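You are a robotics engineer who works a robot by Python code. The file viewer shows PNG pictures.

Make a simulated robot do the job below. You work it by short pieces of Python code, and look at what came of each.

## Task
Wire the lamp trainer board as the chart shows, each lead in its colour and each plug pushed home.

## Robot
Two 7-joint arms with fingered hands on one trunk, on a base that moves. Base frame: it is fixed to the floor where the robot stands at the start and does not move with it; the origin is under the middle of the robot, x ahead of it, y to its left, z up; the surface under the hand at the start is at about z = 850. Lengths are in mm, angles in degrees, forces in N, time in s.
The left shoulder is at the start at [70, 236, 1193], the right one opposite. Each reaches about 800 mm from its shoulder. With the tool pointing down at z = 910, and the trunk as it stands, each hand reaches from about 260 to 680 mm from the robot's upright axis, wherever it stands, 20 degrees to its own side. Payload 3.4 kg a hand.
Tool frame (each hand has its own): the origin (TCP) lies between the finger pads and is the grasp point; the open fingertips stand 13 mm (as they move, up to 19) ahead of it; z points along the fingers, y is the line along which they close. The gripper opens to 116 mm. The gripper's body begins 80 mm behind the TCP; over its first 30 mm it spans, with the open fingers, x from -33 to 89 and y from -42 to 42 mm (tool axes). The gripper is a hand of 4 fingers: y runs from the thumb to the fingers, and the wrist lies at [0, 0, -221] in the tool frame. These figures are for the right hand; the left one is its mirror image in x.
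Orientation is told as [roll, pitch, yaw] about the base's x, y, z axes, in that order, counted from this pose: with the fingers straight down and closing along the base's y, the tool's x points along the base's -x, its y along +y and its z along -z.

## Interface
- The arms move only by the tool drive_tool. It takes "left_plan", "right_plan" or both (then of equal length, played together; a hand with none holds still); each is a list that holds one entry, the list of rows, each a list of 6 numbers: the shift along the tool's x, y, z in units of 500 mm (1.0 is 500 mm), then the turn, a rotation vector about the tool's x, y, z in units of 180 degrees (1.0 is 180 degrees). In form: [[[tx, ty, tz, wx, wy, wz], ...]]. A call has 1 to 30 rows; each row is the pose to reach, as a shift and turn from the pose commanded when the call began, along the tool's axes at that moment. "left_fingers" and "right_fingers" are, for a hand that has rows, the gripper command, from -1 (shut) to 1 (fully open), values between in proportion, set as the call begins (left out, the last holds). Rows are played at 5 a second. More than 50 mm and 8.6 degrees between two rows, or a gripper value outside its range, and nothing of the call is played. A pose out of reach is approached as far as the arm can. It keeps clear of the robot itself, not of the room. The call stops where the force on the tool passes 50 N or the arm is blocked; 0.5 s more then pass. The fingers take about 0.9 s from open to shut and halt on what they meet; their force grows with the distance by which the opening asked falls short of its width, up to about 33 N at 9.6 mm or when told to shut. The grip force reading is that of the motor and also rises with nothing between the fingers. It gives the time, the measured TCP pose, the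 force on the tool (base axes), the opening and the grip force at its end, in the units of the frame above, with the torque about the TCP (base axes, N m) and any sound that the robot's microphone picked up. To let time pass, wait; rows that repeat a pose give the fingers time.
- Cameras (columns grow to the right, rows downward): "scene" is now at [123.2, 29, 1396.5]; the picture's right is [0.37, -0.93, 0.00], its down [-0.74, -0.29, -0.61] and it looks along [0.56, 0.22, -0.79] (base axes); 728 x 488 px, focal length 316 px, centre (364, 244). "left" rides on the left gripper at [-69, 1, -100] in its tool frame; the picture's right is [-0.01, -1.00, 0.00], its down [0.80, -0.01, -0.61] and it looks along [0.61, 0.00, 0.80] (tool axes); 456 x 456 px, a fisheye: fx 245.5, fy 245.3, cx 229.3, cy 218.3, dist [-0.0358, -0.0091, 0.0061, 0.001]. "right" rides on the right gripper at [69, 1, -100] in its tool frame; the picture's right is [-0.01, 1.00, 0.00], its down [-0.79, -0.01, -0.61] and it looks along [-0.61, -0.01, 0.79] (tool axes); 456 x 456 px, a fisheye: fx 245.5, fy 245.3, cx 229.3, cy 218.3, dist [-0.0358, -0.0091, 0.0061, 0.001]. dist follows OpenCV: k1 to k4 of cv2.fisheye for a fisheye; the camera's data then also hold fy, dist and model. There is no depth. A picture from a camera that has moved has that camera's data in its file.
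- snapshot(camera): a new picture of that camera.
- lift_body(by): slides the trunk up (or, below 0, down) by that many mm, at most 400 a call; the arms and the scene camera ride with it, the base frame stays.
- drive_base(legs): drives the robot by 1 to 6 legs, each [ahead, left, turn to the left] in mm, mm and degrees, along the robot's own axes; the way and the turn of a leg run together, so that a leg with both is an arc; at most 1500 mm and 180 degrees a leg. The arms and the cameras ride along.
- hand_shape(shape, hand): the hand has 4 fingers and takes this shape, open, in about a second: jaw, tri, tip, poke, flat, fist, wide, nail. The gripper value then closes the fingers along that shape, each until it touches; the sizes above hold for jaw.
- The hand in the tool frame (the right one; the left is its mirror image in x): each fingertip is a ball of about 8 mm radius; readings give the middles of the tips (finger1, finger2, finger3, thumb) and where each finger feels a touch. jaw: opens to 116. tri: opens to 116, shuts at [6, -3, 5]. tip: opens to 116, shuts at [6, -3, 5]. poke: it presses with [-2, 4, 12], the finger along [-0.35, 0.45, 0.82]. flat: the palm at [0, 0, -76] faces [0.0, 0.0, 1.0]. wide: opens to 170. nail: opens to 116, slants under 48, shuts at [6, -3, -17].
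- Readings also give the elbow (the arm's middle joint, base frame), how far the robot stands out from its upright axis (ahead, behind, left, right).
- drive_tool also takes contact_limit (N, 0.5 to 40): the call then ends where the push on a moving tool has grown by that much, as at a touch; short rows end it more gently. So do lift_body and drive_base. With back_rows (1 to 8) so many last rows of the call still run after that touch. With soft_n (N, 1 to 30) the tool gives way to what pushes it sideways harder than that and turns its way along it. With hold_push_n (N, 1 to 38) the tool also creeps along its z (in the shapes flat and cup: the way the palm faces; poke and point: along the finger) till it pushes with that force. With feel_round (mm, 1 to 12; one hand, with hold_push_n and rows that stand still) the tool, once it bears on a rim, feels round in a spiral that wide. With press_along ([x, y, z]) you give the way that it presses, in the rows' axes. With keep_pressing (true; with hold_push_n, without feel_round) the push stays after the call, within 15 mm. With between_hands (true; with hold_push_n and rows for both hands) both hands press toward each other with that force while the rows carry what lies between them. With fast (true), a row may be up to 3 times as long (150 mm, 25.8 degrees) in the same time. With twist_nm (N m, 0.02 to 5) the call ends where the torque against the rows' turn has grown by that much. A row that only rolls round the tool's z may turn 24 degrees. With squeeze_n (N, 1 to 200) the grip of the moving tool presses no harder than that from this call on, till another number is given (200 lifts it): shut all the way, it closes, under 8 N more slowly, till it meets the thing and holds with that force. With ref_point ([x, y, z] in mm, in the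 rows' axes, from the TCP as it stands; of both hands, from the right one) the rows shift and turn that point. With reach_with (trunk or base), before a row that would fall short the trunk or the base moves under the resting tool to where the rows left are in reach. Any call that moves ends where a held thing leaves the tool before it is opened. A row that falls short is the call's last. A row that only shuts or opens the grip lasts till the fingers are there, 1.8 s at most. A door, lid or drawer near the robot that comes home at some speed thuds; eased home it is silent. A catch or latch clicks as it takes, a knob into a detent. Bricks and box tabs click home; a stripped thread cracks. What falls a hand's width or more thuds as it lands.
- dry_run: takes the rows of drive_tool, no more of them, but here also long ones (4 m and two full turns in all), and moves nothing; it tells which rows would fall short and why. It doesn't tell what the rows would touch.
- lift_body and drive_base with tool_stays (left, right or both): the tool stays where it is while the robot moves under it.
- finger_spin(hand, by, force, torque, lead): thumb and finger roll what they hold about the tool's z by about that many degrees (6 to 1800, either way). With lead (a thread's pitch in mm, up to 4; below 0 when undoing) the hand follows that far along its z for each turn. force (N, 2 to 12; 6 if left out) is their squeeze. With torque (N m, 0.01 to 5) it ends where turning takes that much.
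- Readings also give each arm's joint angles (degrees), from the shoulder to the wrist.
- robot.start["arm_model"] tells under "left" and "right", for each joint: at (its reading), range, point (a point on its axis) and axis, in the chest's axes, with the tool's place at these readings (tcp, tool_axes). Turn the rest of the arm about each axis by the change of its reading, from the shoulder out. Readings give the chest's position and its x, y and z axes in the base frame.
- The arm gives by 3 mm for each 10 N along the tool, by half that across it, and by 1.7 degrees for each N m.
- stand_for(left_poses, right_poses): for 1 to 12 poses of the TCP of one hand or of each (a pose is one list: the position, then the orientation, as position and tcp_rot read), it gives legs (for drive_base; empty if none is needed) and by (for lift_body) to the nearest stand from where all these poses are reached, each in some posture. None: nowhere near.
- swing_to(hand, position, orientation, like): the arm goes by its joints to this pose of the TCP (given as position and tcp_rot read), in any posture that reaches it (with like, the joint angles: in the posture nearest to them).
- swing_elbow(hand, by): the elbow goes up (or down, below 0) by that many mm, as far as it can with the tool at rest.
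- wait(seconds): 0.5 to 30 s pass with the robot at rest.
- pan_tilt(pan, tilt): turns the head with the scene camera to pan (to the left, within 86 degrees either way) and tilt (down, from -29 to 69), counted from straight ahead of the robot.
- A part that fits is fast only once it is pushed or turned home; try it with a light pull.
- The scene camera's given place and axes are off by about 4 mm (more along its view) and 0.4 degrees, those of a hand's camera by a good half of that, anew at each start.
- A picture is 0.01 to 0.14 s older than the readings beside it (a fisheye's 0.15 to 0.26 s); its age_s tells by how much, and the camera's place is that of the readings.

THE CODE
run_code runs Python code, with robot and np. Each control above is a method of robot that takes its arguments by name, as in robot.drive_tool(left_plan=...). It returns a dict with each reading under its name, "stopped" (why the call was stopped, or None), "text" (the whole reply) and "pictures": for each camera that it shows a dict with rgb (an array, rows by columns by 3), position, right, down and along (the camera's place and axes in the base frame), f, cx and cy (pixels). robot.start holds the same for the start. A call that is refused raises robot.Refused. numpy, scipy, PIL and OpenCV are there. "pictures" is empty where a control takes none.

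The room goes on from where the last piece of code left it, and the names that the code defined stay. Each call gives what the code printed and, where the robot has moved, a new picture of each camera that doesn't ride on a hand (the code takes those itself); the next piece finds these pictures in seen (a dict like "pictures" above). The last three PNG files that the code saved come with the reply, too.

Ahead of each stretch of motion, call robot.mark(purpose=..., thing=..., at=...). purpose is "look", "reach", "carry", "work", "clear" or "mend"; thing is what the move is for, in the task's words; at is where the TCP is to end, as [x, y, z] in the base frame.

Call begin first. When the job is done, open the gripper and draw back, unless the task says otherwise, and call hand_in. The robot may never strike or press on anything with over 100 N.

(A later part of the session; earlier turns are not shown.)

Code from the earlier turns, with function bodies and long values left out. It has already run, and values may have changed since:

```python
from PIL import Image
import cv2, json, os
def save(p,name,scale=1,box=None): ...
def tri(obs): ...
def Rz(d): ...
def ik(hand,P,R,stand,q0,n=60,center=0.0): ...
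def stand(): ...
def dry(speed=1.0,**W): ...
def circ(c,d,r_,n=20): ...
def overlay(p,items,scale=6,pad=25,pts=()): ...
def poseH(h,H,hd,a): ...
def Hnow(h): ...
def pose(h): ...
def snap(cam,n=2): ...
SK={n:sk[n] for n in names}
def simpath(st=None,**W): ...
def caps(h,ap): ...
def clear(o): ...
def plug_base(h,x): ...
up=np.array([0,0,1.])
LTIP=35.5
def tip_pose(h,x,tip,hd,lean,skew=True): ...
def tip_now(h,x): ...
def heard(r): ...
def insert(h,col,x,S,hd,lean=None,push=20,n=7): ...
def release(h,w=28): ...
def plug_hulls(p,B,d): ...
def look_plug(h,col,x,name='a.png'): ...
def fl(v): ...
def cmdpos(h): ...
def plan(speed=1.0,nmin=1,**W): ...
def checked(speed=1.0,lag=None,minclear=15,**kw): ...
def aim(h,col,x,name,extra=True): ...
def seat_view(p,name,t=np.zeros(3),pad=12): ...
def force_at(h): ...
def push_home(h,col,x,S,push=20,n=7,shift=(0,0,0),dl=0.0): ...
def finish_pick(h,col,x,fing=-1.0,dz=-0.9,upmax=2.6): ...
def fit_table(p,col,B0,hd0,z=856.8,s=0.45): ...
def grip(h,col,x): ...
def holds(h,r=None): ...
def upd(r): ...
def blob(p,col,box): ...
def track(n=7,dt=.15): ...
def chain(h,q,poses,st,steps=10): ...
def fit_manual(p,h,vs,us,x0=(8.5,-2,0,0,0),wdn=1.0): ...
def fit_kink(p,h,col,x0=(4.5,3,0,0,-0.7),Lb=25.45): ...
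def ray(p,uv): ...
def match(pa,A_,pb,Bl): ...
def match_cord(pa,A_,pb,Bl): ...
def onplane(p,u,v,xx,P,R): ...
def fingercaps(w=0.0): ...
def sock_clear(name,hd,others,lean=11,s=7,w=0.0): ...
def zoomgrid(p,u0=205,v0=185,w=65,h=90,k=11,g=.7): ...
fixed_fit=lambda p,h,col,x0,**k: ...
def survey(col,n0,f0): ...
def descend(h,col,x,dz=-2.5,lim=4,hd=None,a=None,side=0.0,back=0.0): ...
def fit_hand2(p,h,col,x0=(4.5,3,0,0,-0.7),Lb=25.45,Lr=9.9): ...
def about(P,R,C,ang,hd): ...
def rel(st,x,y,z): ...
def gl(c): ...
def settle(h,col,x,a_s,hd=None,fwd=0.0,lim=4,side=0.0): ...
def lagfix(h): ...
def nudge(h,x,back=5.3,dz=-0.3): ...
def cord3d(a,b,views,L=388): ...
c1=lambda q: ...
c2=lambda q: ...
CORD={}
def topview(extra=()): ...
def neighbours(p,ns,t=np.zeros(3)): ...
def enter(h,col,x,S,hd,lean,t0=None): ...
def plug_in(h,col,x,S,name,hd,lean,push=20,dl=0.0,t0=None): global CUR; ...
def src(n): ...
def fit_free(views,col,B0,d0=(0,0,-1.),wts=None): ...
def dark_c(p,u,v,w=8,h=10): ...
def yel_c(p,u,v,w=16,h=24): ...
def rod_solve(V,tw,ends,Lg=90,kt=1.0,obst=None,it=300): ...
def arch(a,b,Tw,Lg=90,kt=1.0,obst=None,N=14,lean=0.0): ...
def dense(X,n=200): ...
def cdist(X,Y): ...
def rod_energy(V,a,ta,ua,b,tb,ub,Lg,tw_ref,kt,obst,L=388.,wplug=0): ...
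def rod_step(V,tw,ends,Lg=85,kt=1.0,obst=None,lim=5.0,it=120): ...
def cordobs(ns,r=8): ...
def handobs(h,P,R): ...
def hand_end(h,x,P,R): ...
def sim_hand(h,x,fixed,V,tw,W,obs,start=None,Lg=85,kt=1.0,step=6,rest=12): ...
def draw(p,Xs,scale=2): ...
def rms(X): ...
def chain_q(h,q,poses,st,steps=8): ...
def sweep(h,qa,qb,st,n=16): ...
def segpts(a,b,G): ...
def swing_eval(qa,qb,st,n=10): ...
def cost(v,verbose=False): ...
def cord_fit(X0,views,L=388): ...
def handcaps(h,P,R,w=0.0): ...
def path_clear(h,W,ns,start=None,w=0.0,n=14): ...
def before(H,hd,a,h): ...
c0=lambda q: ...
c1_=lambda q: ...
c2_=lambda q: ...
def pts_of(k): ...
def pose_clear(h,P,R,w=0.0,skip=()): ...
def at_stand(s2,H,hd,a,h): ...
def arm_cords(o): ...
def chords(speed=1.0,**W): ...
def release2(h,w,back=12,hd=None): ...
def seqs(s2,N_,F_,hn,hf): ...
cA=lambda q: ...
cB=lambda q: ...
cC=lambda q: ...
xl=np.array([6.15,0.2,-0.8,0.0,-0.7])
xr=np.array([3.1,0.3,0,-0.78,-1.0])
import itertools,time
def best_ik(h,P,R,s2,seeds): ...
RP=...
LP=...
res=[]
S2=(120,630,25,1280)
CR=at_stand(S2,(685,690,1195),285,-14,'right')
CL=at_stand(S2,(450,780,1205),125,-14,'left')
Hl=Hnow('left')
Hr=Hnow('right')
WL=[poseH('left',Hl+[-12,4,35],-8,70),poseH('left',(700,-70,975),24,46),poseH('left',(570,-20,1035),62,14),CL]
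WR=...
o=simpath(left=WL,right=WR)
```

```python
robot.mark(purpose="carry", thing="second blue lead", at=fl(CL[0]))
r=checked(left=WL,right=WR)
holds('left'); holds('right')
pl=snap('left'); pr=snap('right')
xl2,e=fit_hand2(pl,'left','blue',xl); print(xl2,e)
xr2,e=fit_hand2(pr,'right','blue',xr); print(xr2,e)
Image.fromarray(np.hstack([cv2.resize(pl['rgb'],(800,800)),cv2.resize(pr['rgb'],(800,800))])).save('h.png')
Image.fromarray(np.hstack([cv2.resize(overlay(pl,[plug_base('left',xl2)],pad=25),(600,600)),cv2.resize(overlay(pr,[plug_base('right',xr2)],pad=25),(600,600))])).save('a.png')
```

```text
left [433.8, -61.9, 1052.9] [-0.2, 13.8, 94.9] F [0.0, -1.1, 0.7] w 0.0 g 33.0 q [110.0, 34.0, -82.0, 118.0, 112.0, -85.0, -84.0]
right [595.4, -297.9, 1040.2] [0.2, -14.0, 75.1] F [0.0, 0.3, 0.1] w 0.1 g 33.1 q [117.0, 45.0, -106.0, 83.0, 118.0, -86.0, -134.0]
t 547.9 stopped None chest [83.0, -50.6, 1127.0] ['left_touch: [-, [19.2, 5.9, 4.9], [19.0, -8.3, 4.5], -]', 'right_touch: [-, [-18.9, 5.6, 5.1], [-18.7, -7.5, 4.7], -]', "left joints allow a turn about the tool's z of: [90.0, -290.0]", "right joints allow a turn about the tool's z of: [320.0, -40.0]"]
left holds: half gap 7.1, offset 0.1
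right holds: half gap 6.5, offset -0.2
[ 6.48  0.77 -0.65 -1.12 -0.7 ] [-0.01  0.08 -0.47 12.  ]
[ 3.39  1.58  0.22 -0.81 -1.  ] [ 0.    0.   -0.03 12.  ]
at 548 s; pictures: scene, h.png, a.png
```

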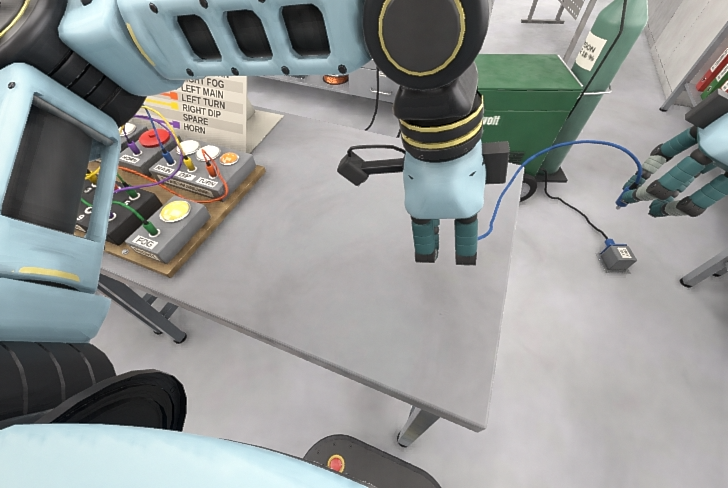

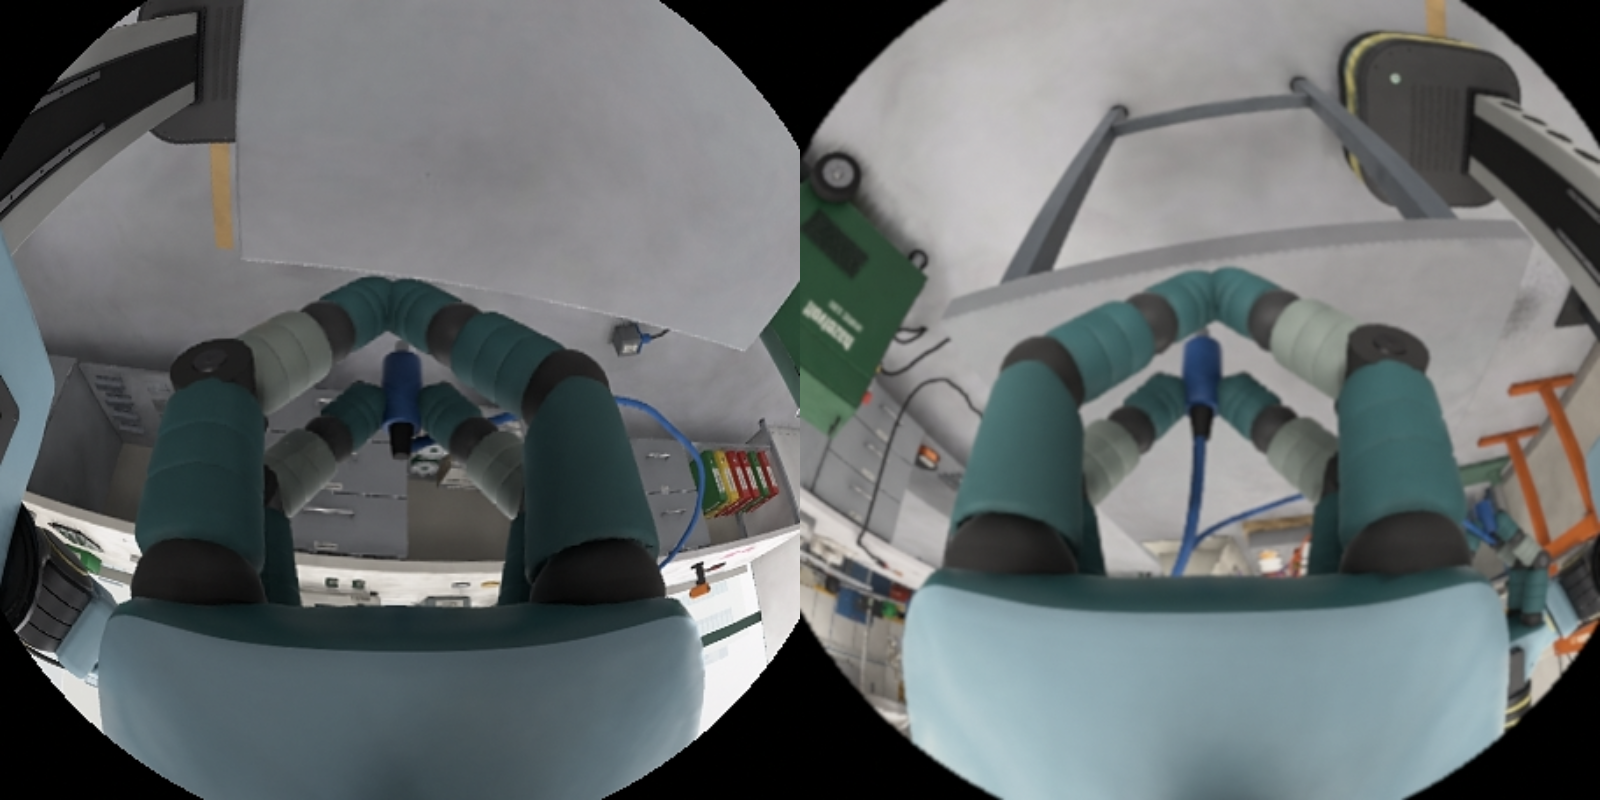

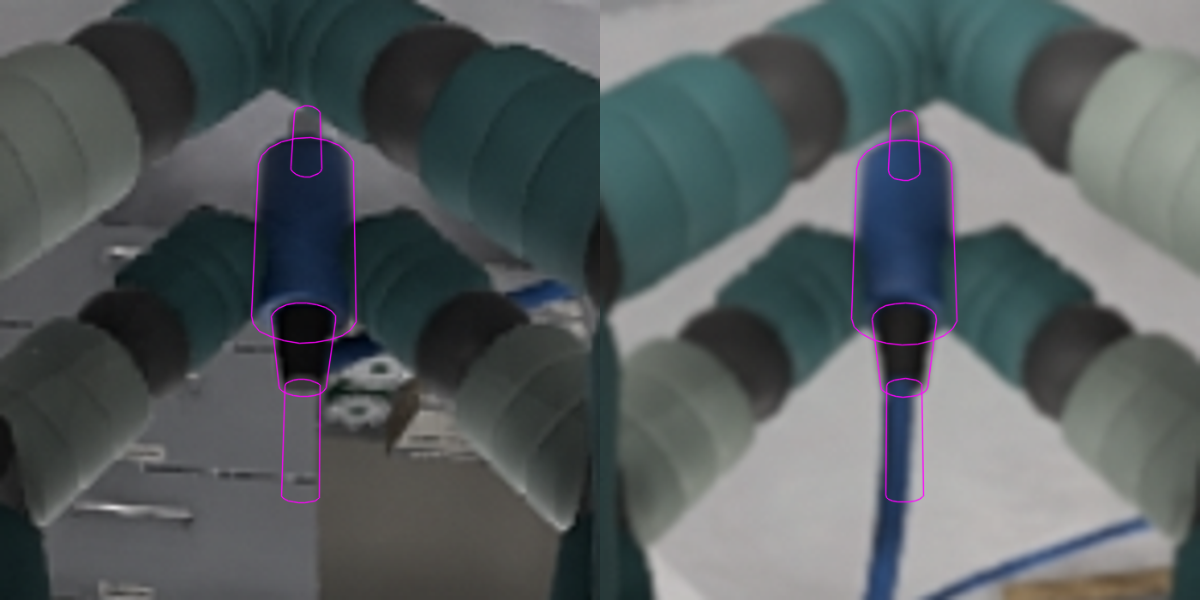

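```python
xl=xl2; xr=xr2
robot.mark(purpose="carry", thing="second blue lead to the board", at=[685,690,1195])
r=upd(robot.lift_body(by=153)); print(r['stopped'],stand())
st=stand()
p1=np.array([86,260,0.]); d1=Rz(-st[2])@(p1-[st[0],st[1],0]); tn=25-st[2]
d2=Rz(-(st[2]+tn/2))@(np.array([116,620,0.])-p1); d2/=np.sin(np.radians(tn/2))/np.radians(tn/2)
print(d1,d2,tn)
r=upd(robot.drive_base(legs=[[float(d1[0]),float(d1[1]),0.0],[float(d2[0]),float(d2[1]),float(tn)]])); print(r['stopped'],np.round(stand(),1))
r=upd(robot.pan_tilt(pan=-15,tilt=48))
holds('left'); holds('right'); print(Hnow('left'),Hnow('right'))
pl=snap('left'); pr=snap('right'); ps=snap('scene')
Image.fromarray(np.hstack([cv2.resize(pl['rgb'],(800,800)),cv2.resize(pr['rgb'],(800,800))])).save('h.png')
save(ps,'s.png',2)
```

```text
None (78.7, -50.4, np.float64(-4.72081796281882), 1281.1)
[-18.27 309.95   0.  ] [ 93.96 353.04   0.  ] 29.72081796281882
None [ 117.8  617.3   23.9 1281.5]
left holds: half gap 7.2, offset 0.1
right holds: half gap 6.8, offset 0.2
[ 448.02  755.46 1206.  ] [ 686.85  662.84 1192.74]
at 556 s; pictures: scene, h.png, s.png
```

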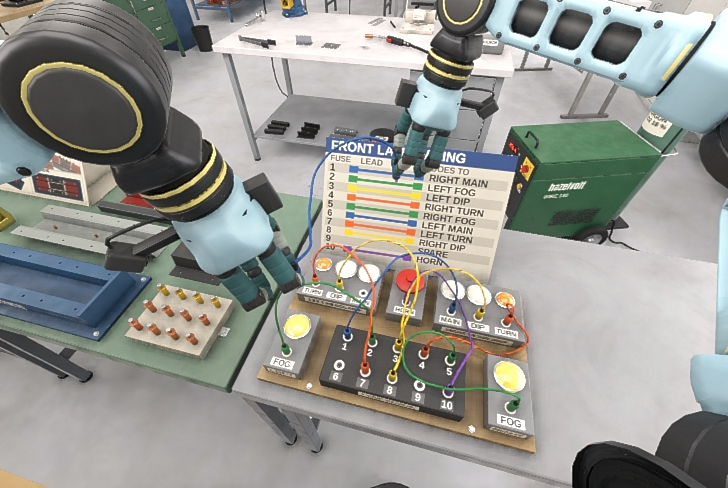

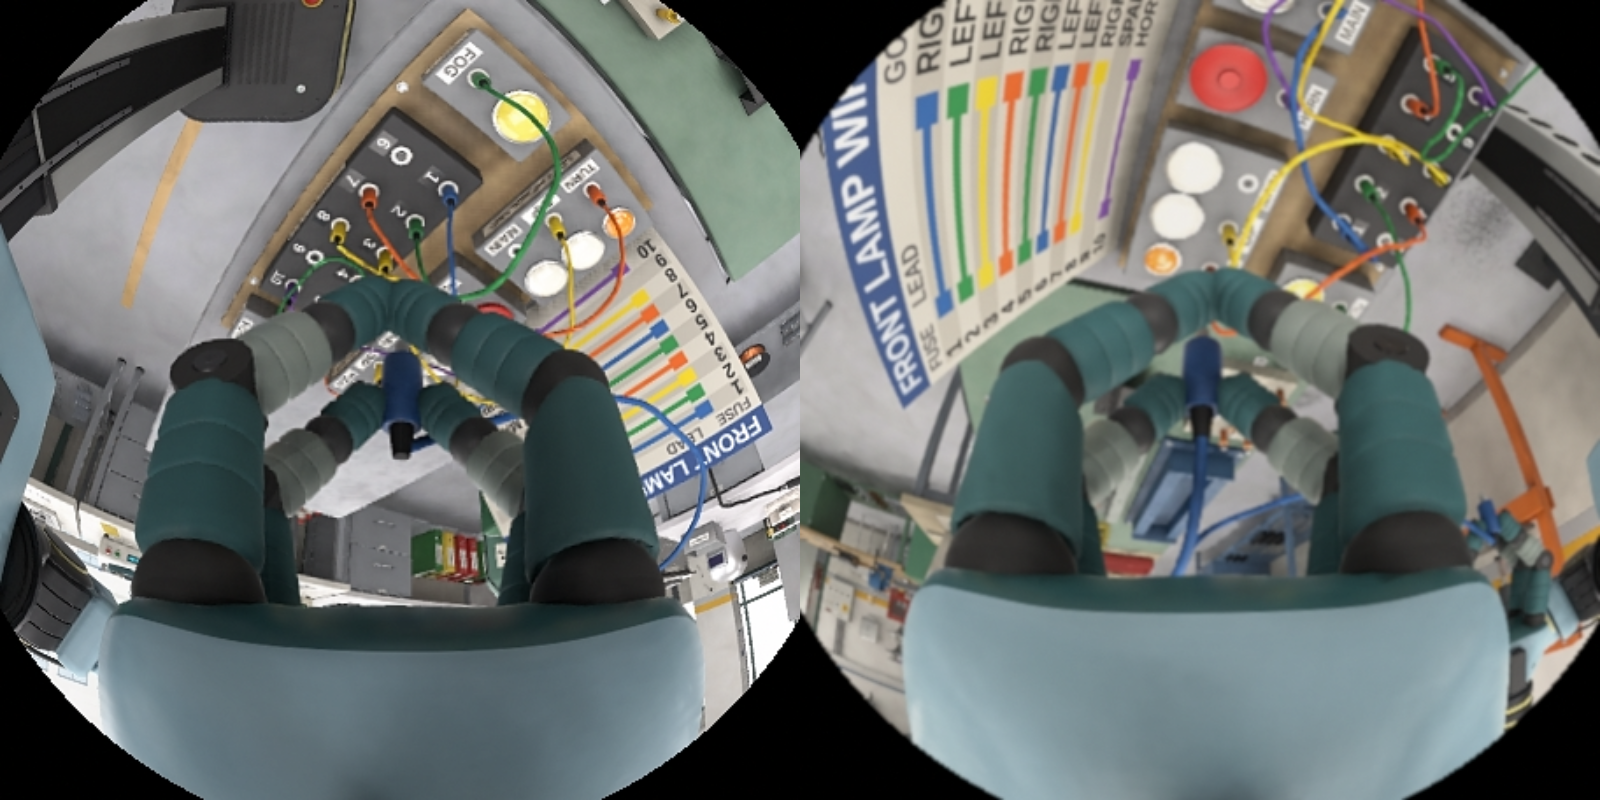

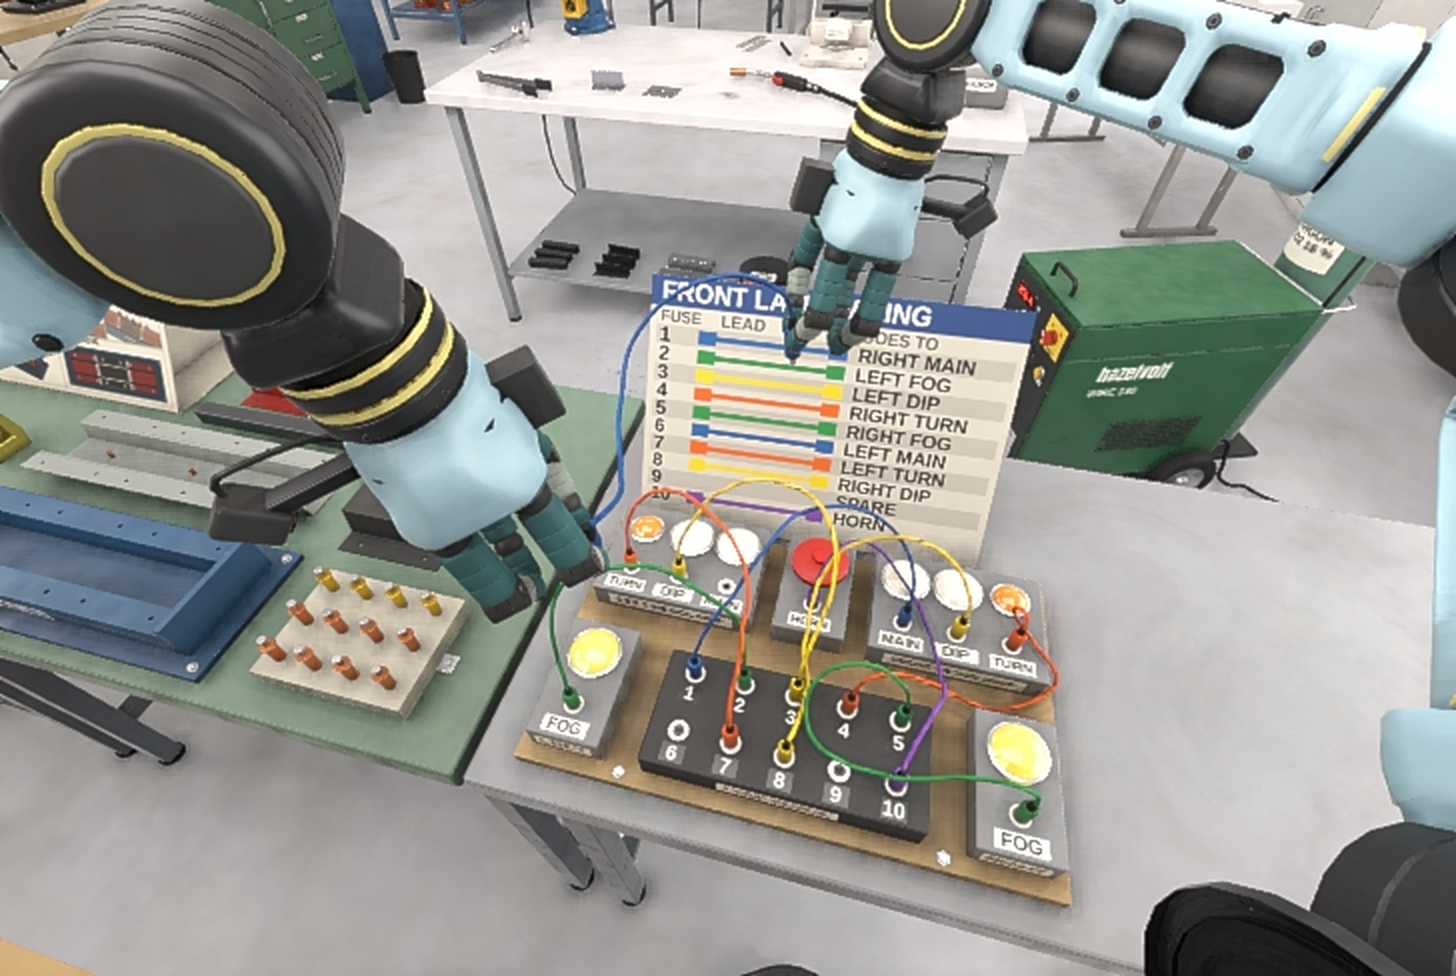

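```python
def boxpts(h,x0,x1,y0,y1,z0,z1):
    P,R=pose(h); sx=1 if h=='right' else -1
    c=[(x0,y0,z0),(x1,y0,z0),(x1,y1,z0),(x0,y1,z0),(x0,y0,z0),(x0,y0,z1),(x1,y0,z1),(x1,y0,z0),(x1,y0,z1),(x1,y1,z1),(x1,y1,z0),(x1,y1,z1),(x0,y1,z1),(x0,y1,z0),(x0,y1,z1),(x0,y0,z1)]
    return np.array([P+R@(np.array(q,float)*[sx,1,1]) for q in c])
Xs=list(CORD.values())+[circ(SK[n],up,10,30) for n in ('6','9','LM')]
im=draw(ps,Xs+[boxpts(h,-55,-33,-20,20,-150,-112) for h in ('left','right')],3)
Image.fromarray(np.array(im)[100:1400,500:1800]).save('a.png')
Image.fromarray(np.hstack([np.array(draw(pl,Xs,2)),np.array(draw(pr,Xs,2))])).save('b.png')
```

```text
at 556 s; pictures: a.png, b.png
```

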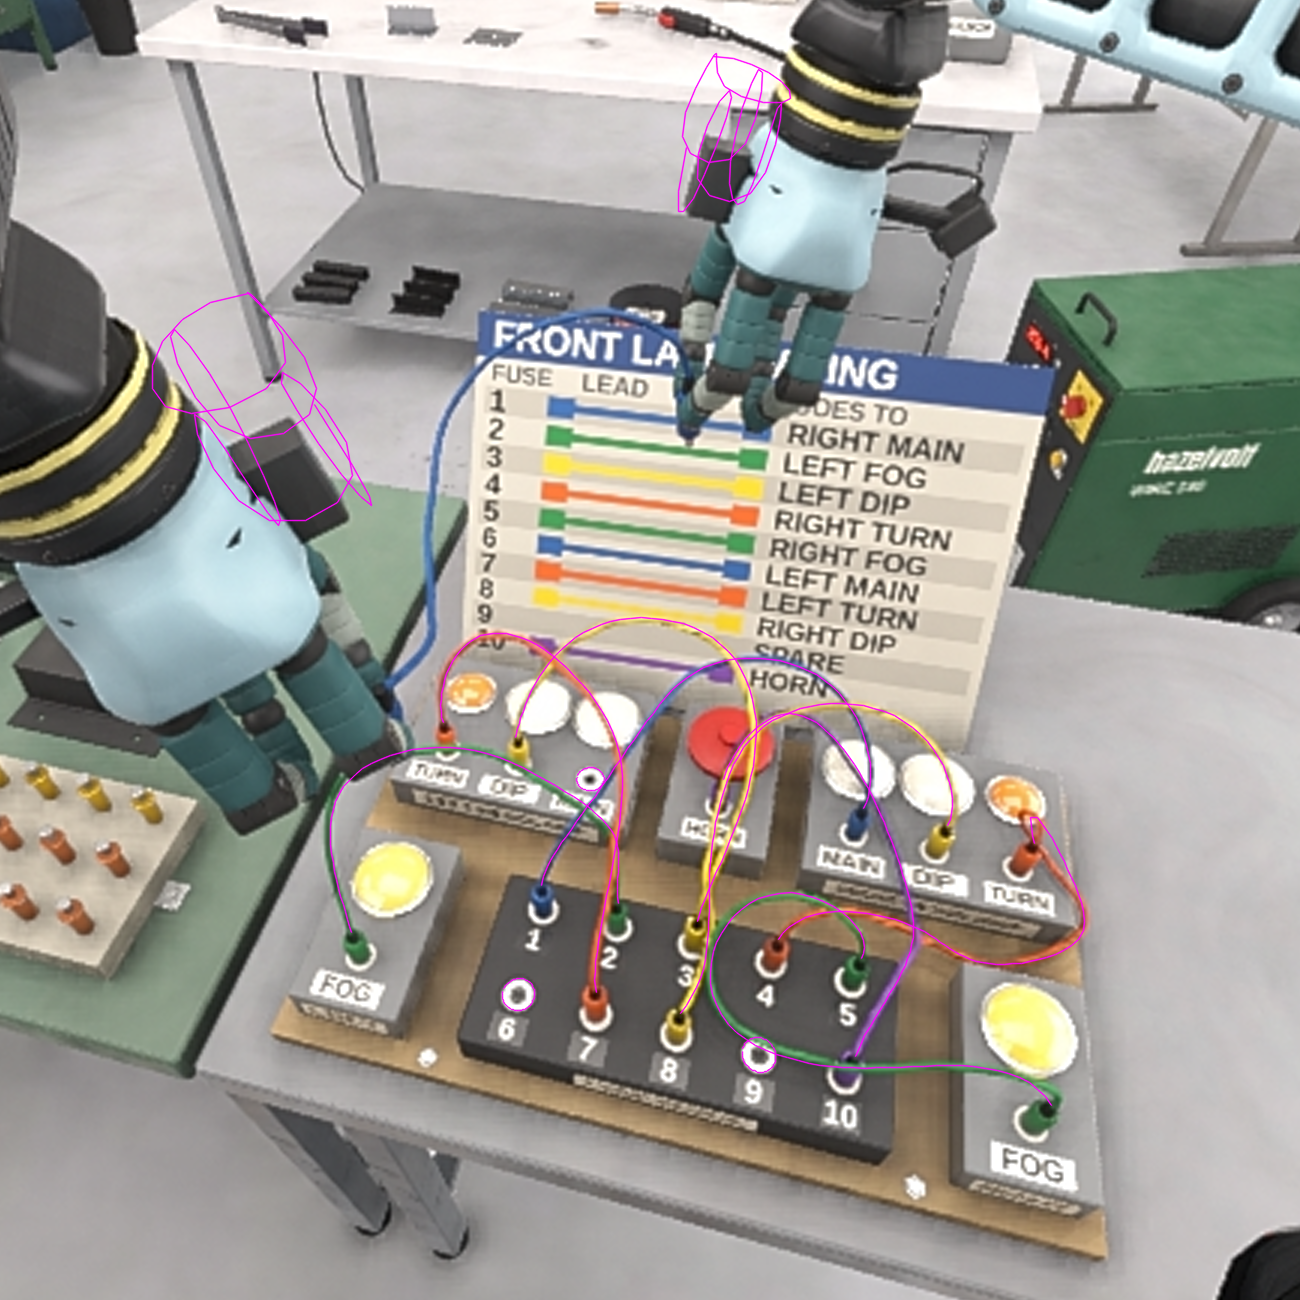

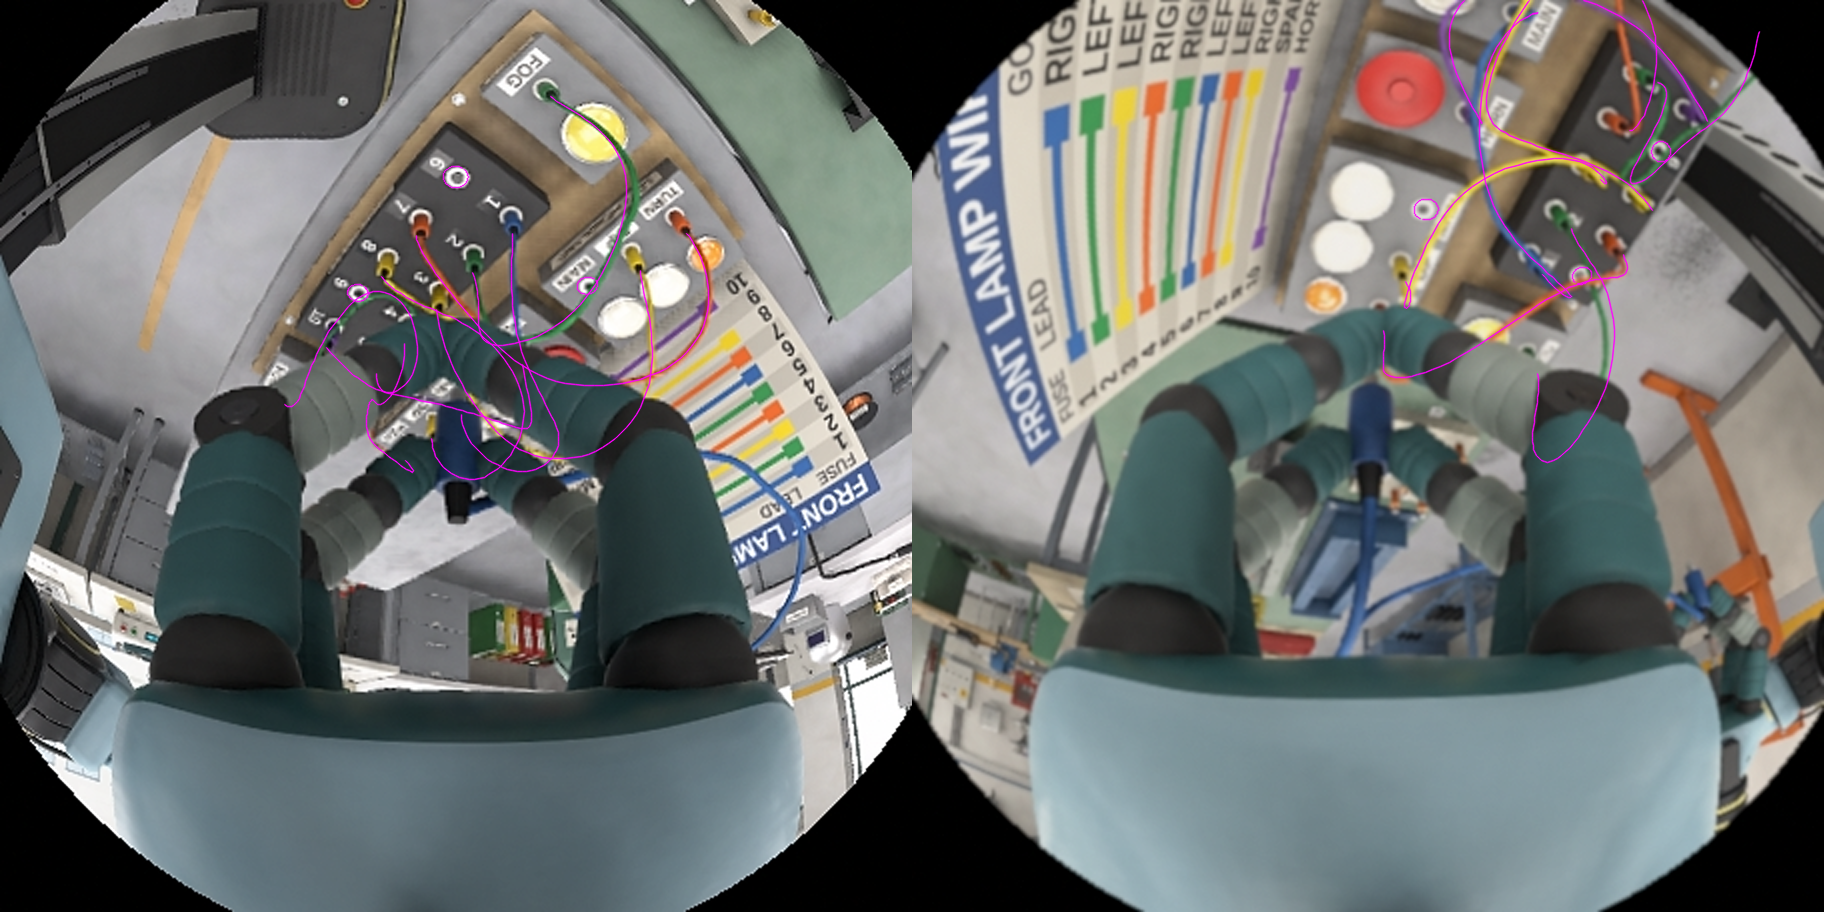

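```python
print(LTIP, tip_now('right',xr)-Hnow('right'))
WR=[poseH('right',(708,698,1110),296,-15),poseH('right',(712,705,1020),300,-15),poseH('right',(706,706,966),300,-15)]
WL=[poseH('left',(505,758,1165),124,-14)]
path_clear('right',WR,['y3','b1','o7','y8','p10'])
o=simpath(left=WL,right=WR); clear(o); chords(left=WL,right=WR); arm_cords(o); dry(left=WL,right=WR)
for P,R in WR:
    C=handcaps('right',P,R); print('chart',round(min((737+0.455*(q[2]-850)-q[0])*0.91-r_ for a,b,r_ in C for q in (a,b))))
```

```text
35.5 [  1.04  -1.58 -31.31]
y3 [131, 118, 105, 94, 80, 67, 54, 43, 33, 22, 13, 14, 18, 22]
b1 [144, 133, 124, 116, 108, 98, 85, 74, 64, 58, 56, 54, 56, 58]
o7 [155, 143, 131, 119, 108, 98, 89, 84, 80, 76, 74, 75, 78, 82]
y8 [190, 182, 174, 167, 159, 150, 137, 124, 112, 101, 92, 83, 76, 71]
p10 [208, 198, 188, 178, 167, 156, 145, 133, 119, 105, 93, 82, 72, 65]
left max err 0.0 min margin 27 end q [103.  29. -86. 108. 104. -82. -90.] elbow [ 273. 1053. 1342.]
right max err 0.0 min margin 14 end q [  80.   33.  -92.   64.  100.  -73. -158.] elbow [ 553.  410. 1238.]
clearance [188. 188. 189. 188. 189. 190. 188.]
chord [255. 258. 274. 288.]
left arm to cords [113, 91, 70, 57]
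right arm to cords [102, 49, 16, 15]
7 every row is in reach
left fingertips at the last pose, as now bent (base frame): [[478.0, 784.0, 1155.0], [496.0, 751.0, 1164.0], [515.0, 763.0, 1164.0], [486.0, 788.0, 1157.0]]
right fingertips at the last pose, as now bent (base frame): [[717.0, 671.0, 958.0], [696.0, 701.0, 967.0], [715.0, 712.0, 967.0], [725.0, 676.0, 959.0]]
chart 84
chart 41
chart 25
at 556 s; pictures: scene
```

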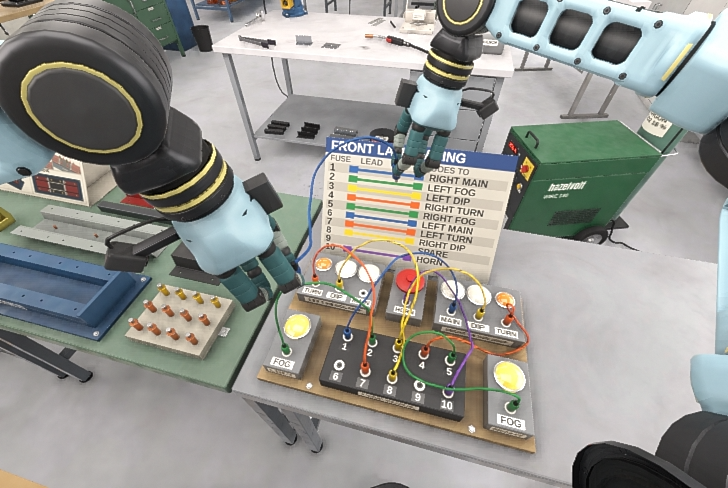

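```python
pts=[((825,446),(298,85)),((699,431),(277,275)),((815,516),(381,78)),((835,372),(180,110)),((706,357),(188,330))]
for a,b in pts:
    X=tri([(ps,a[0]/2,a[1]/2),(pr,b[0]/2,b[1]/2)]); X0=X[0] if isinstance(X,tuple) else X
    print(X, 737+0.455*(X0[2]-850))
P,R=WR[-1]; print([np.round(q) for a,b,r_ in handcaps('right',P,R)[-2:] for q in (a,b)])
```

```text
(array([798.19, 616.7 , 963.16]), [0.21838901290369309, 0.21838901290383456]) 788.4888730666961
(array([804.27, 770.61, 960.78]), [1.119693078378953, 1.1196930783790875]) 787.4037383526409
(array([754.51, 619.09, 885.21]), [1.4775021232391794, 1.47750212323899]) 753.0200691836369
(array([ 842.97,  615.6 , 1037.88]), [0.3273596917850063, 0.32735969178517704]) 822.4872804937643
(array([ 847.58,  767.28, 1039.91]), [1.2031997417917866, 1.2031997417916167]) 823.4071756689325
[array([ 765.,  603., 1047.]), array([ 768.,  599., 1054.]), array([ 767.,  601., 1057.]), array([ 745.,  638., 1090.])]
at 556 s; pictures: none, as the robot has not moved
```

```python
WR=[poseH('right',(709,698,1110),296,-15),poseH('right',(714,705,1020),300,-15),poseH('right',(708,706,962),300,-15)]
robot.mark(purpose="carry", thing="blue plug to LEFT MAIN", at=fl(tip_pose('right',xr,SK['LM']+[0,0,12],300,15)[0]))
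r=checked(left=WL,right=WR,speed=0.8)
holds('left'); holds('right'); print(Hnow('left'),Hnow('right'))
pl=snap('left'); pr=snap('right'); ps=snap('scene')
Image.fromarray(np.hstack([np.array(draw(pl,[CORD['y3']],2)),np.array(draw(pr,[CORD['y3']],2))])).save('b.png')
save(ps,'s.png',4,(230,130,530,400))
```

```text
left [492.7, 771.8, 1165.4] [0.2, 13.7, 123.9] F [-0.2, 0.5, 0.4] w 0.0 g 32.8 q [104.0, 28.0, -86.0, 108.0, 104.0, -82.0, -89.0]
right [717.9, 688.4, 961.9] [0.0, -15.0, 120.1] F [0.2, -0.3, -0.1] w 0.1 g 33.3 q [88.0, 32.0, -108.0, 64.0, 112.0, -67.0, -160.0]
t 558.5 stopped None chest [123.4, 614.8, 1283.0] ['left_touch: [-, [18.8, 5.7, 4.6], [18.5, -8.5, 5.0], -]', 'right_touch: [-, [-18.4, 6.2, 5.5], [-18.4, -8.1, 5.3], -]', "left joints allow a turn about the tool's z of: [80.0, -290.0]", "right joints allow a turn about the tool's z of: [340.0, -10.0]"]
left holds: half gap 7.1, offset -0.4
right holds: half gap 7.2, offset -0.6
[ 503.62  755.53 1165.24] [708.07 705.35 962.18]
at 559 s; pictures: scene, b.png, s.png
```

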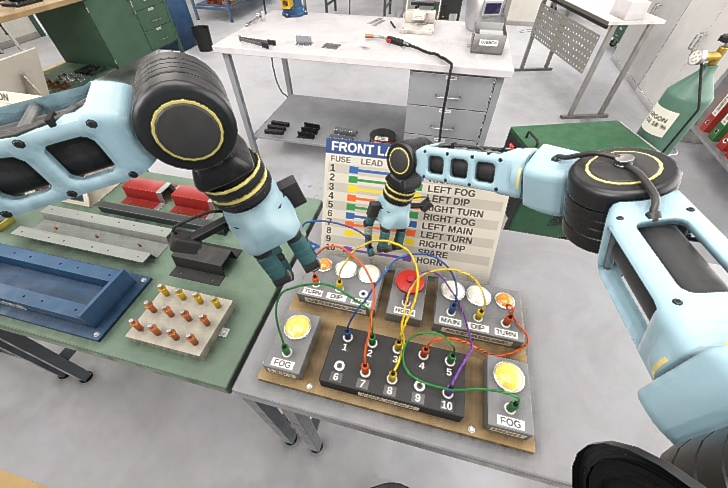

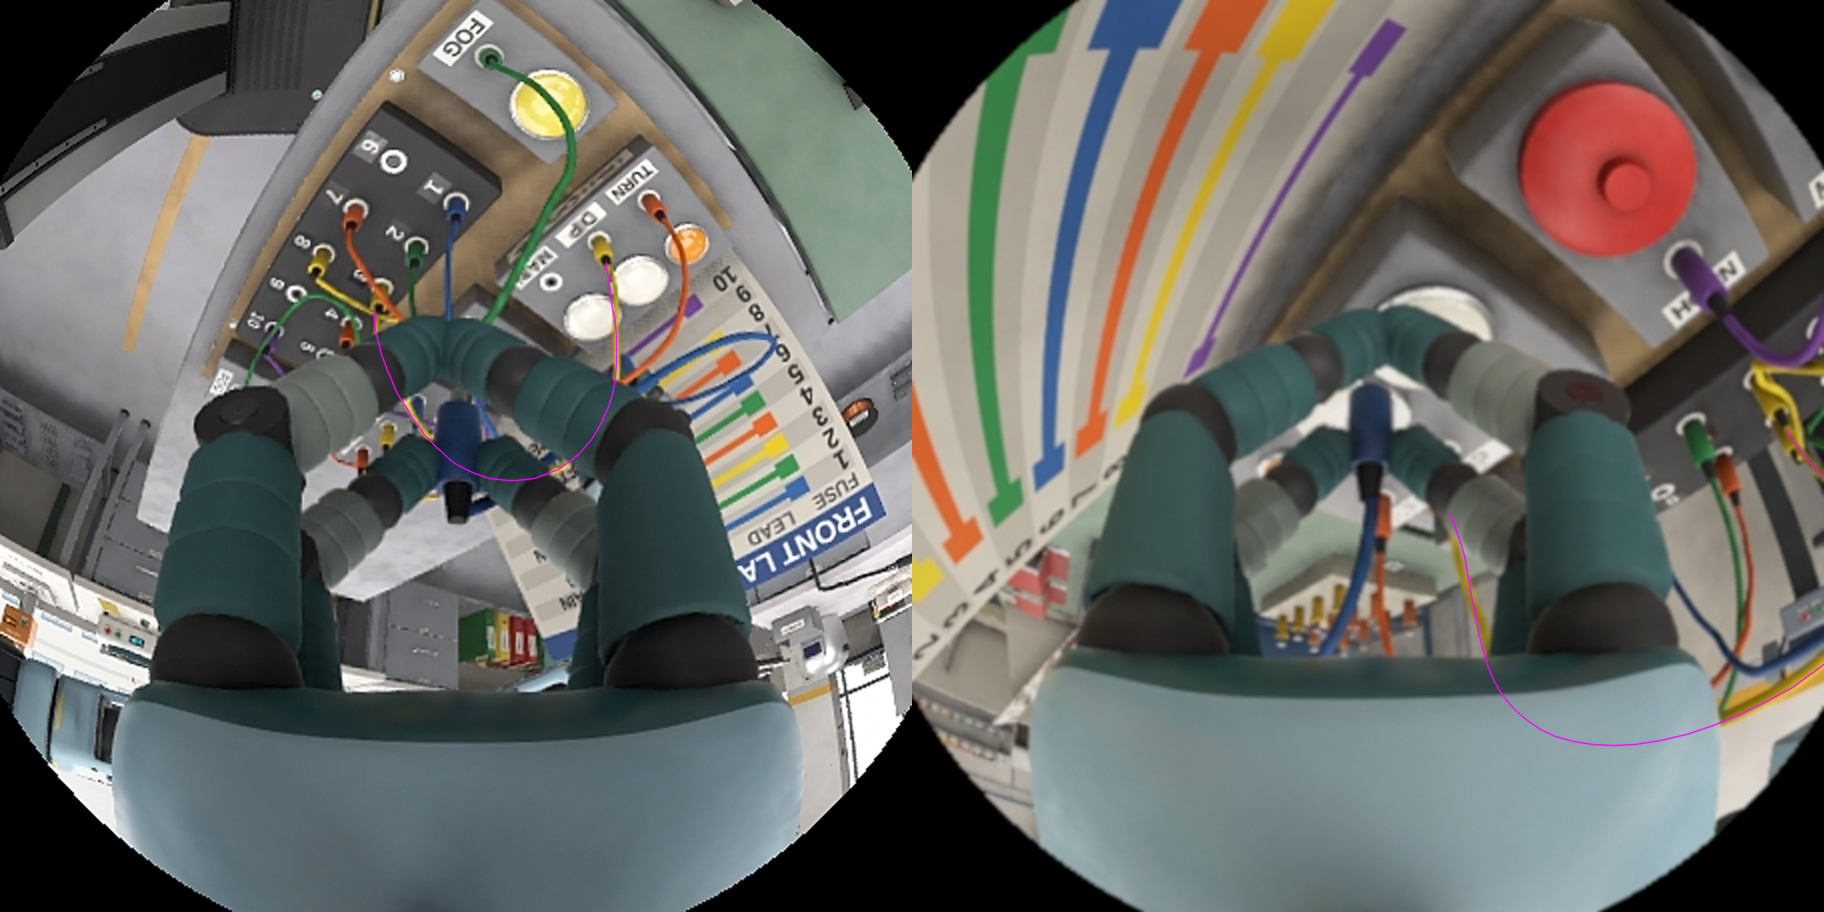

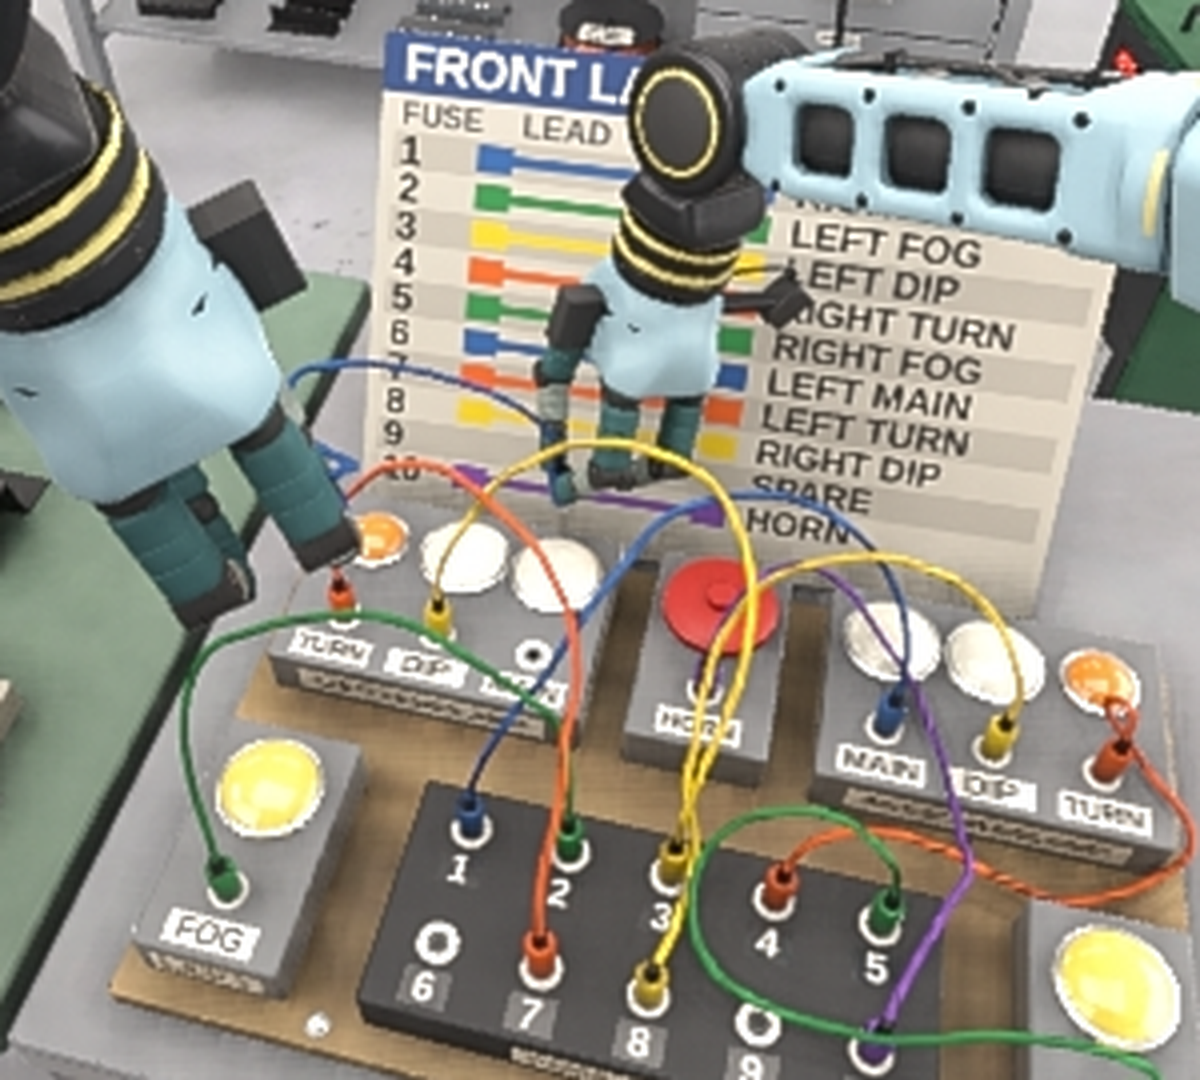

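```python
save(pl,'l.png',5,(220,130,420,290))
Br,dr=plug_base('right',xr); Bl,dl_=plug_base('left',xl)
a_=Br-dr*9.9; b_=Bl-dl_*9.9; print(a_,b_)
qs=np.array([(550,430),(520,400),(470,380),(400,367),(330,366),(297,375),(288,390),(320,440),(355,465),(315,475)],float)/4+[230,130]-.375
ql=np.array([(650,378),(700,350),(750,335),(775,342),(760,370),(700,395),(490,505)],float)/2-.25
qr_=np.array([(1368-912,520),(1358-912,580),(1330-912,650)],float)/2-.25
X0=dense(np.array([a_,a_+[0,15,50],[680,790,1070],[620,800,1120],[550,760,1150],b_]),70)
Xb,e=cord_fit(X0,[(ps,qs),(pl,ql),(pr,qr_)]); print(e); print(np.round(Xb[::5]))
Image.fromarray(np.hstack([np.array(draw(pl,[Xb],2)),np.array(draw(pr,[Xb],2))])).save('b.png')
Image.fromarray(draw(ps,[Xb],4)[520:1400,920:2000]).save('a.png')
```

```text
[707.99 707.69 976.4 ] [ 505.81  755.52 1183.07]
0.2717478019617491
[[ 708.  708.  976.]
 [ 708.  718. 1002.]
 [ 708.  739. 1019.]
 [ 706.  766. 1031.]
 [ 702.  794. 1041.]
 [ 690.  817. 1051.]
 [ 669.  829. 1061.]
 [ 644.  827. 1071.]
 [ 620.  814. 1081.]
 [ 599.  797. 1094.]
 [ 580.  782. 1109.]
 [ 562.  768. 1128.]
 [ 543.  758. 1148.]
 [ 523.  753. 1168.]]
at 559 s; pictures: l.png, b.png, a.png
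```

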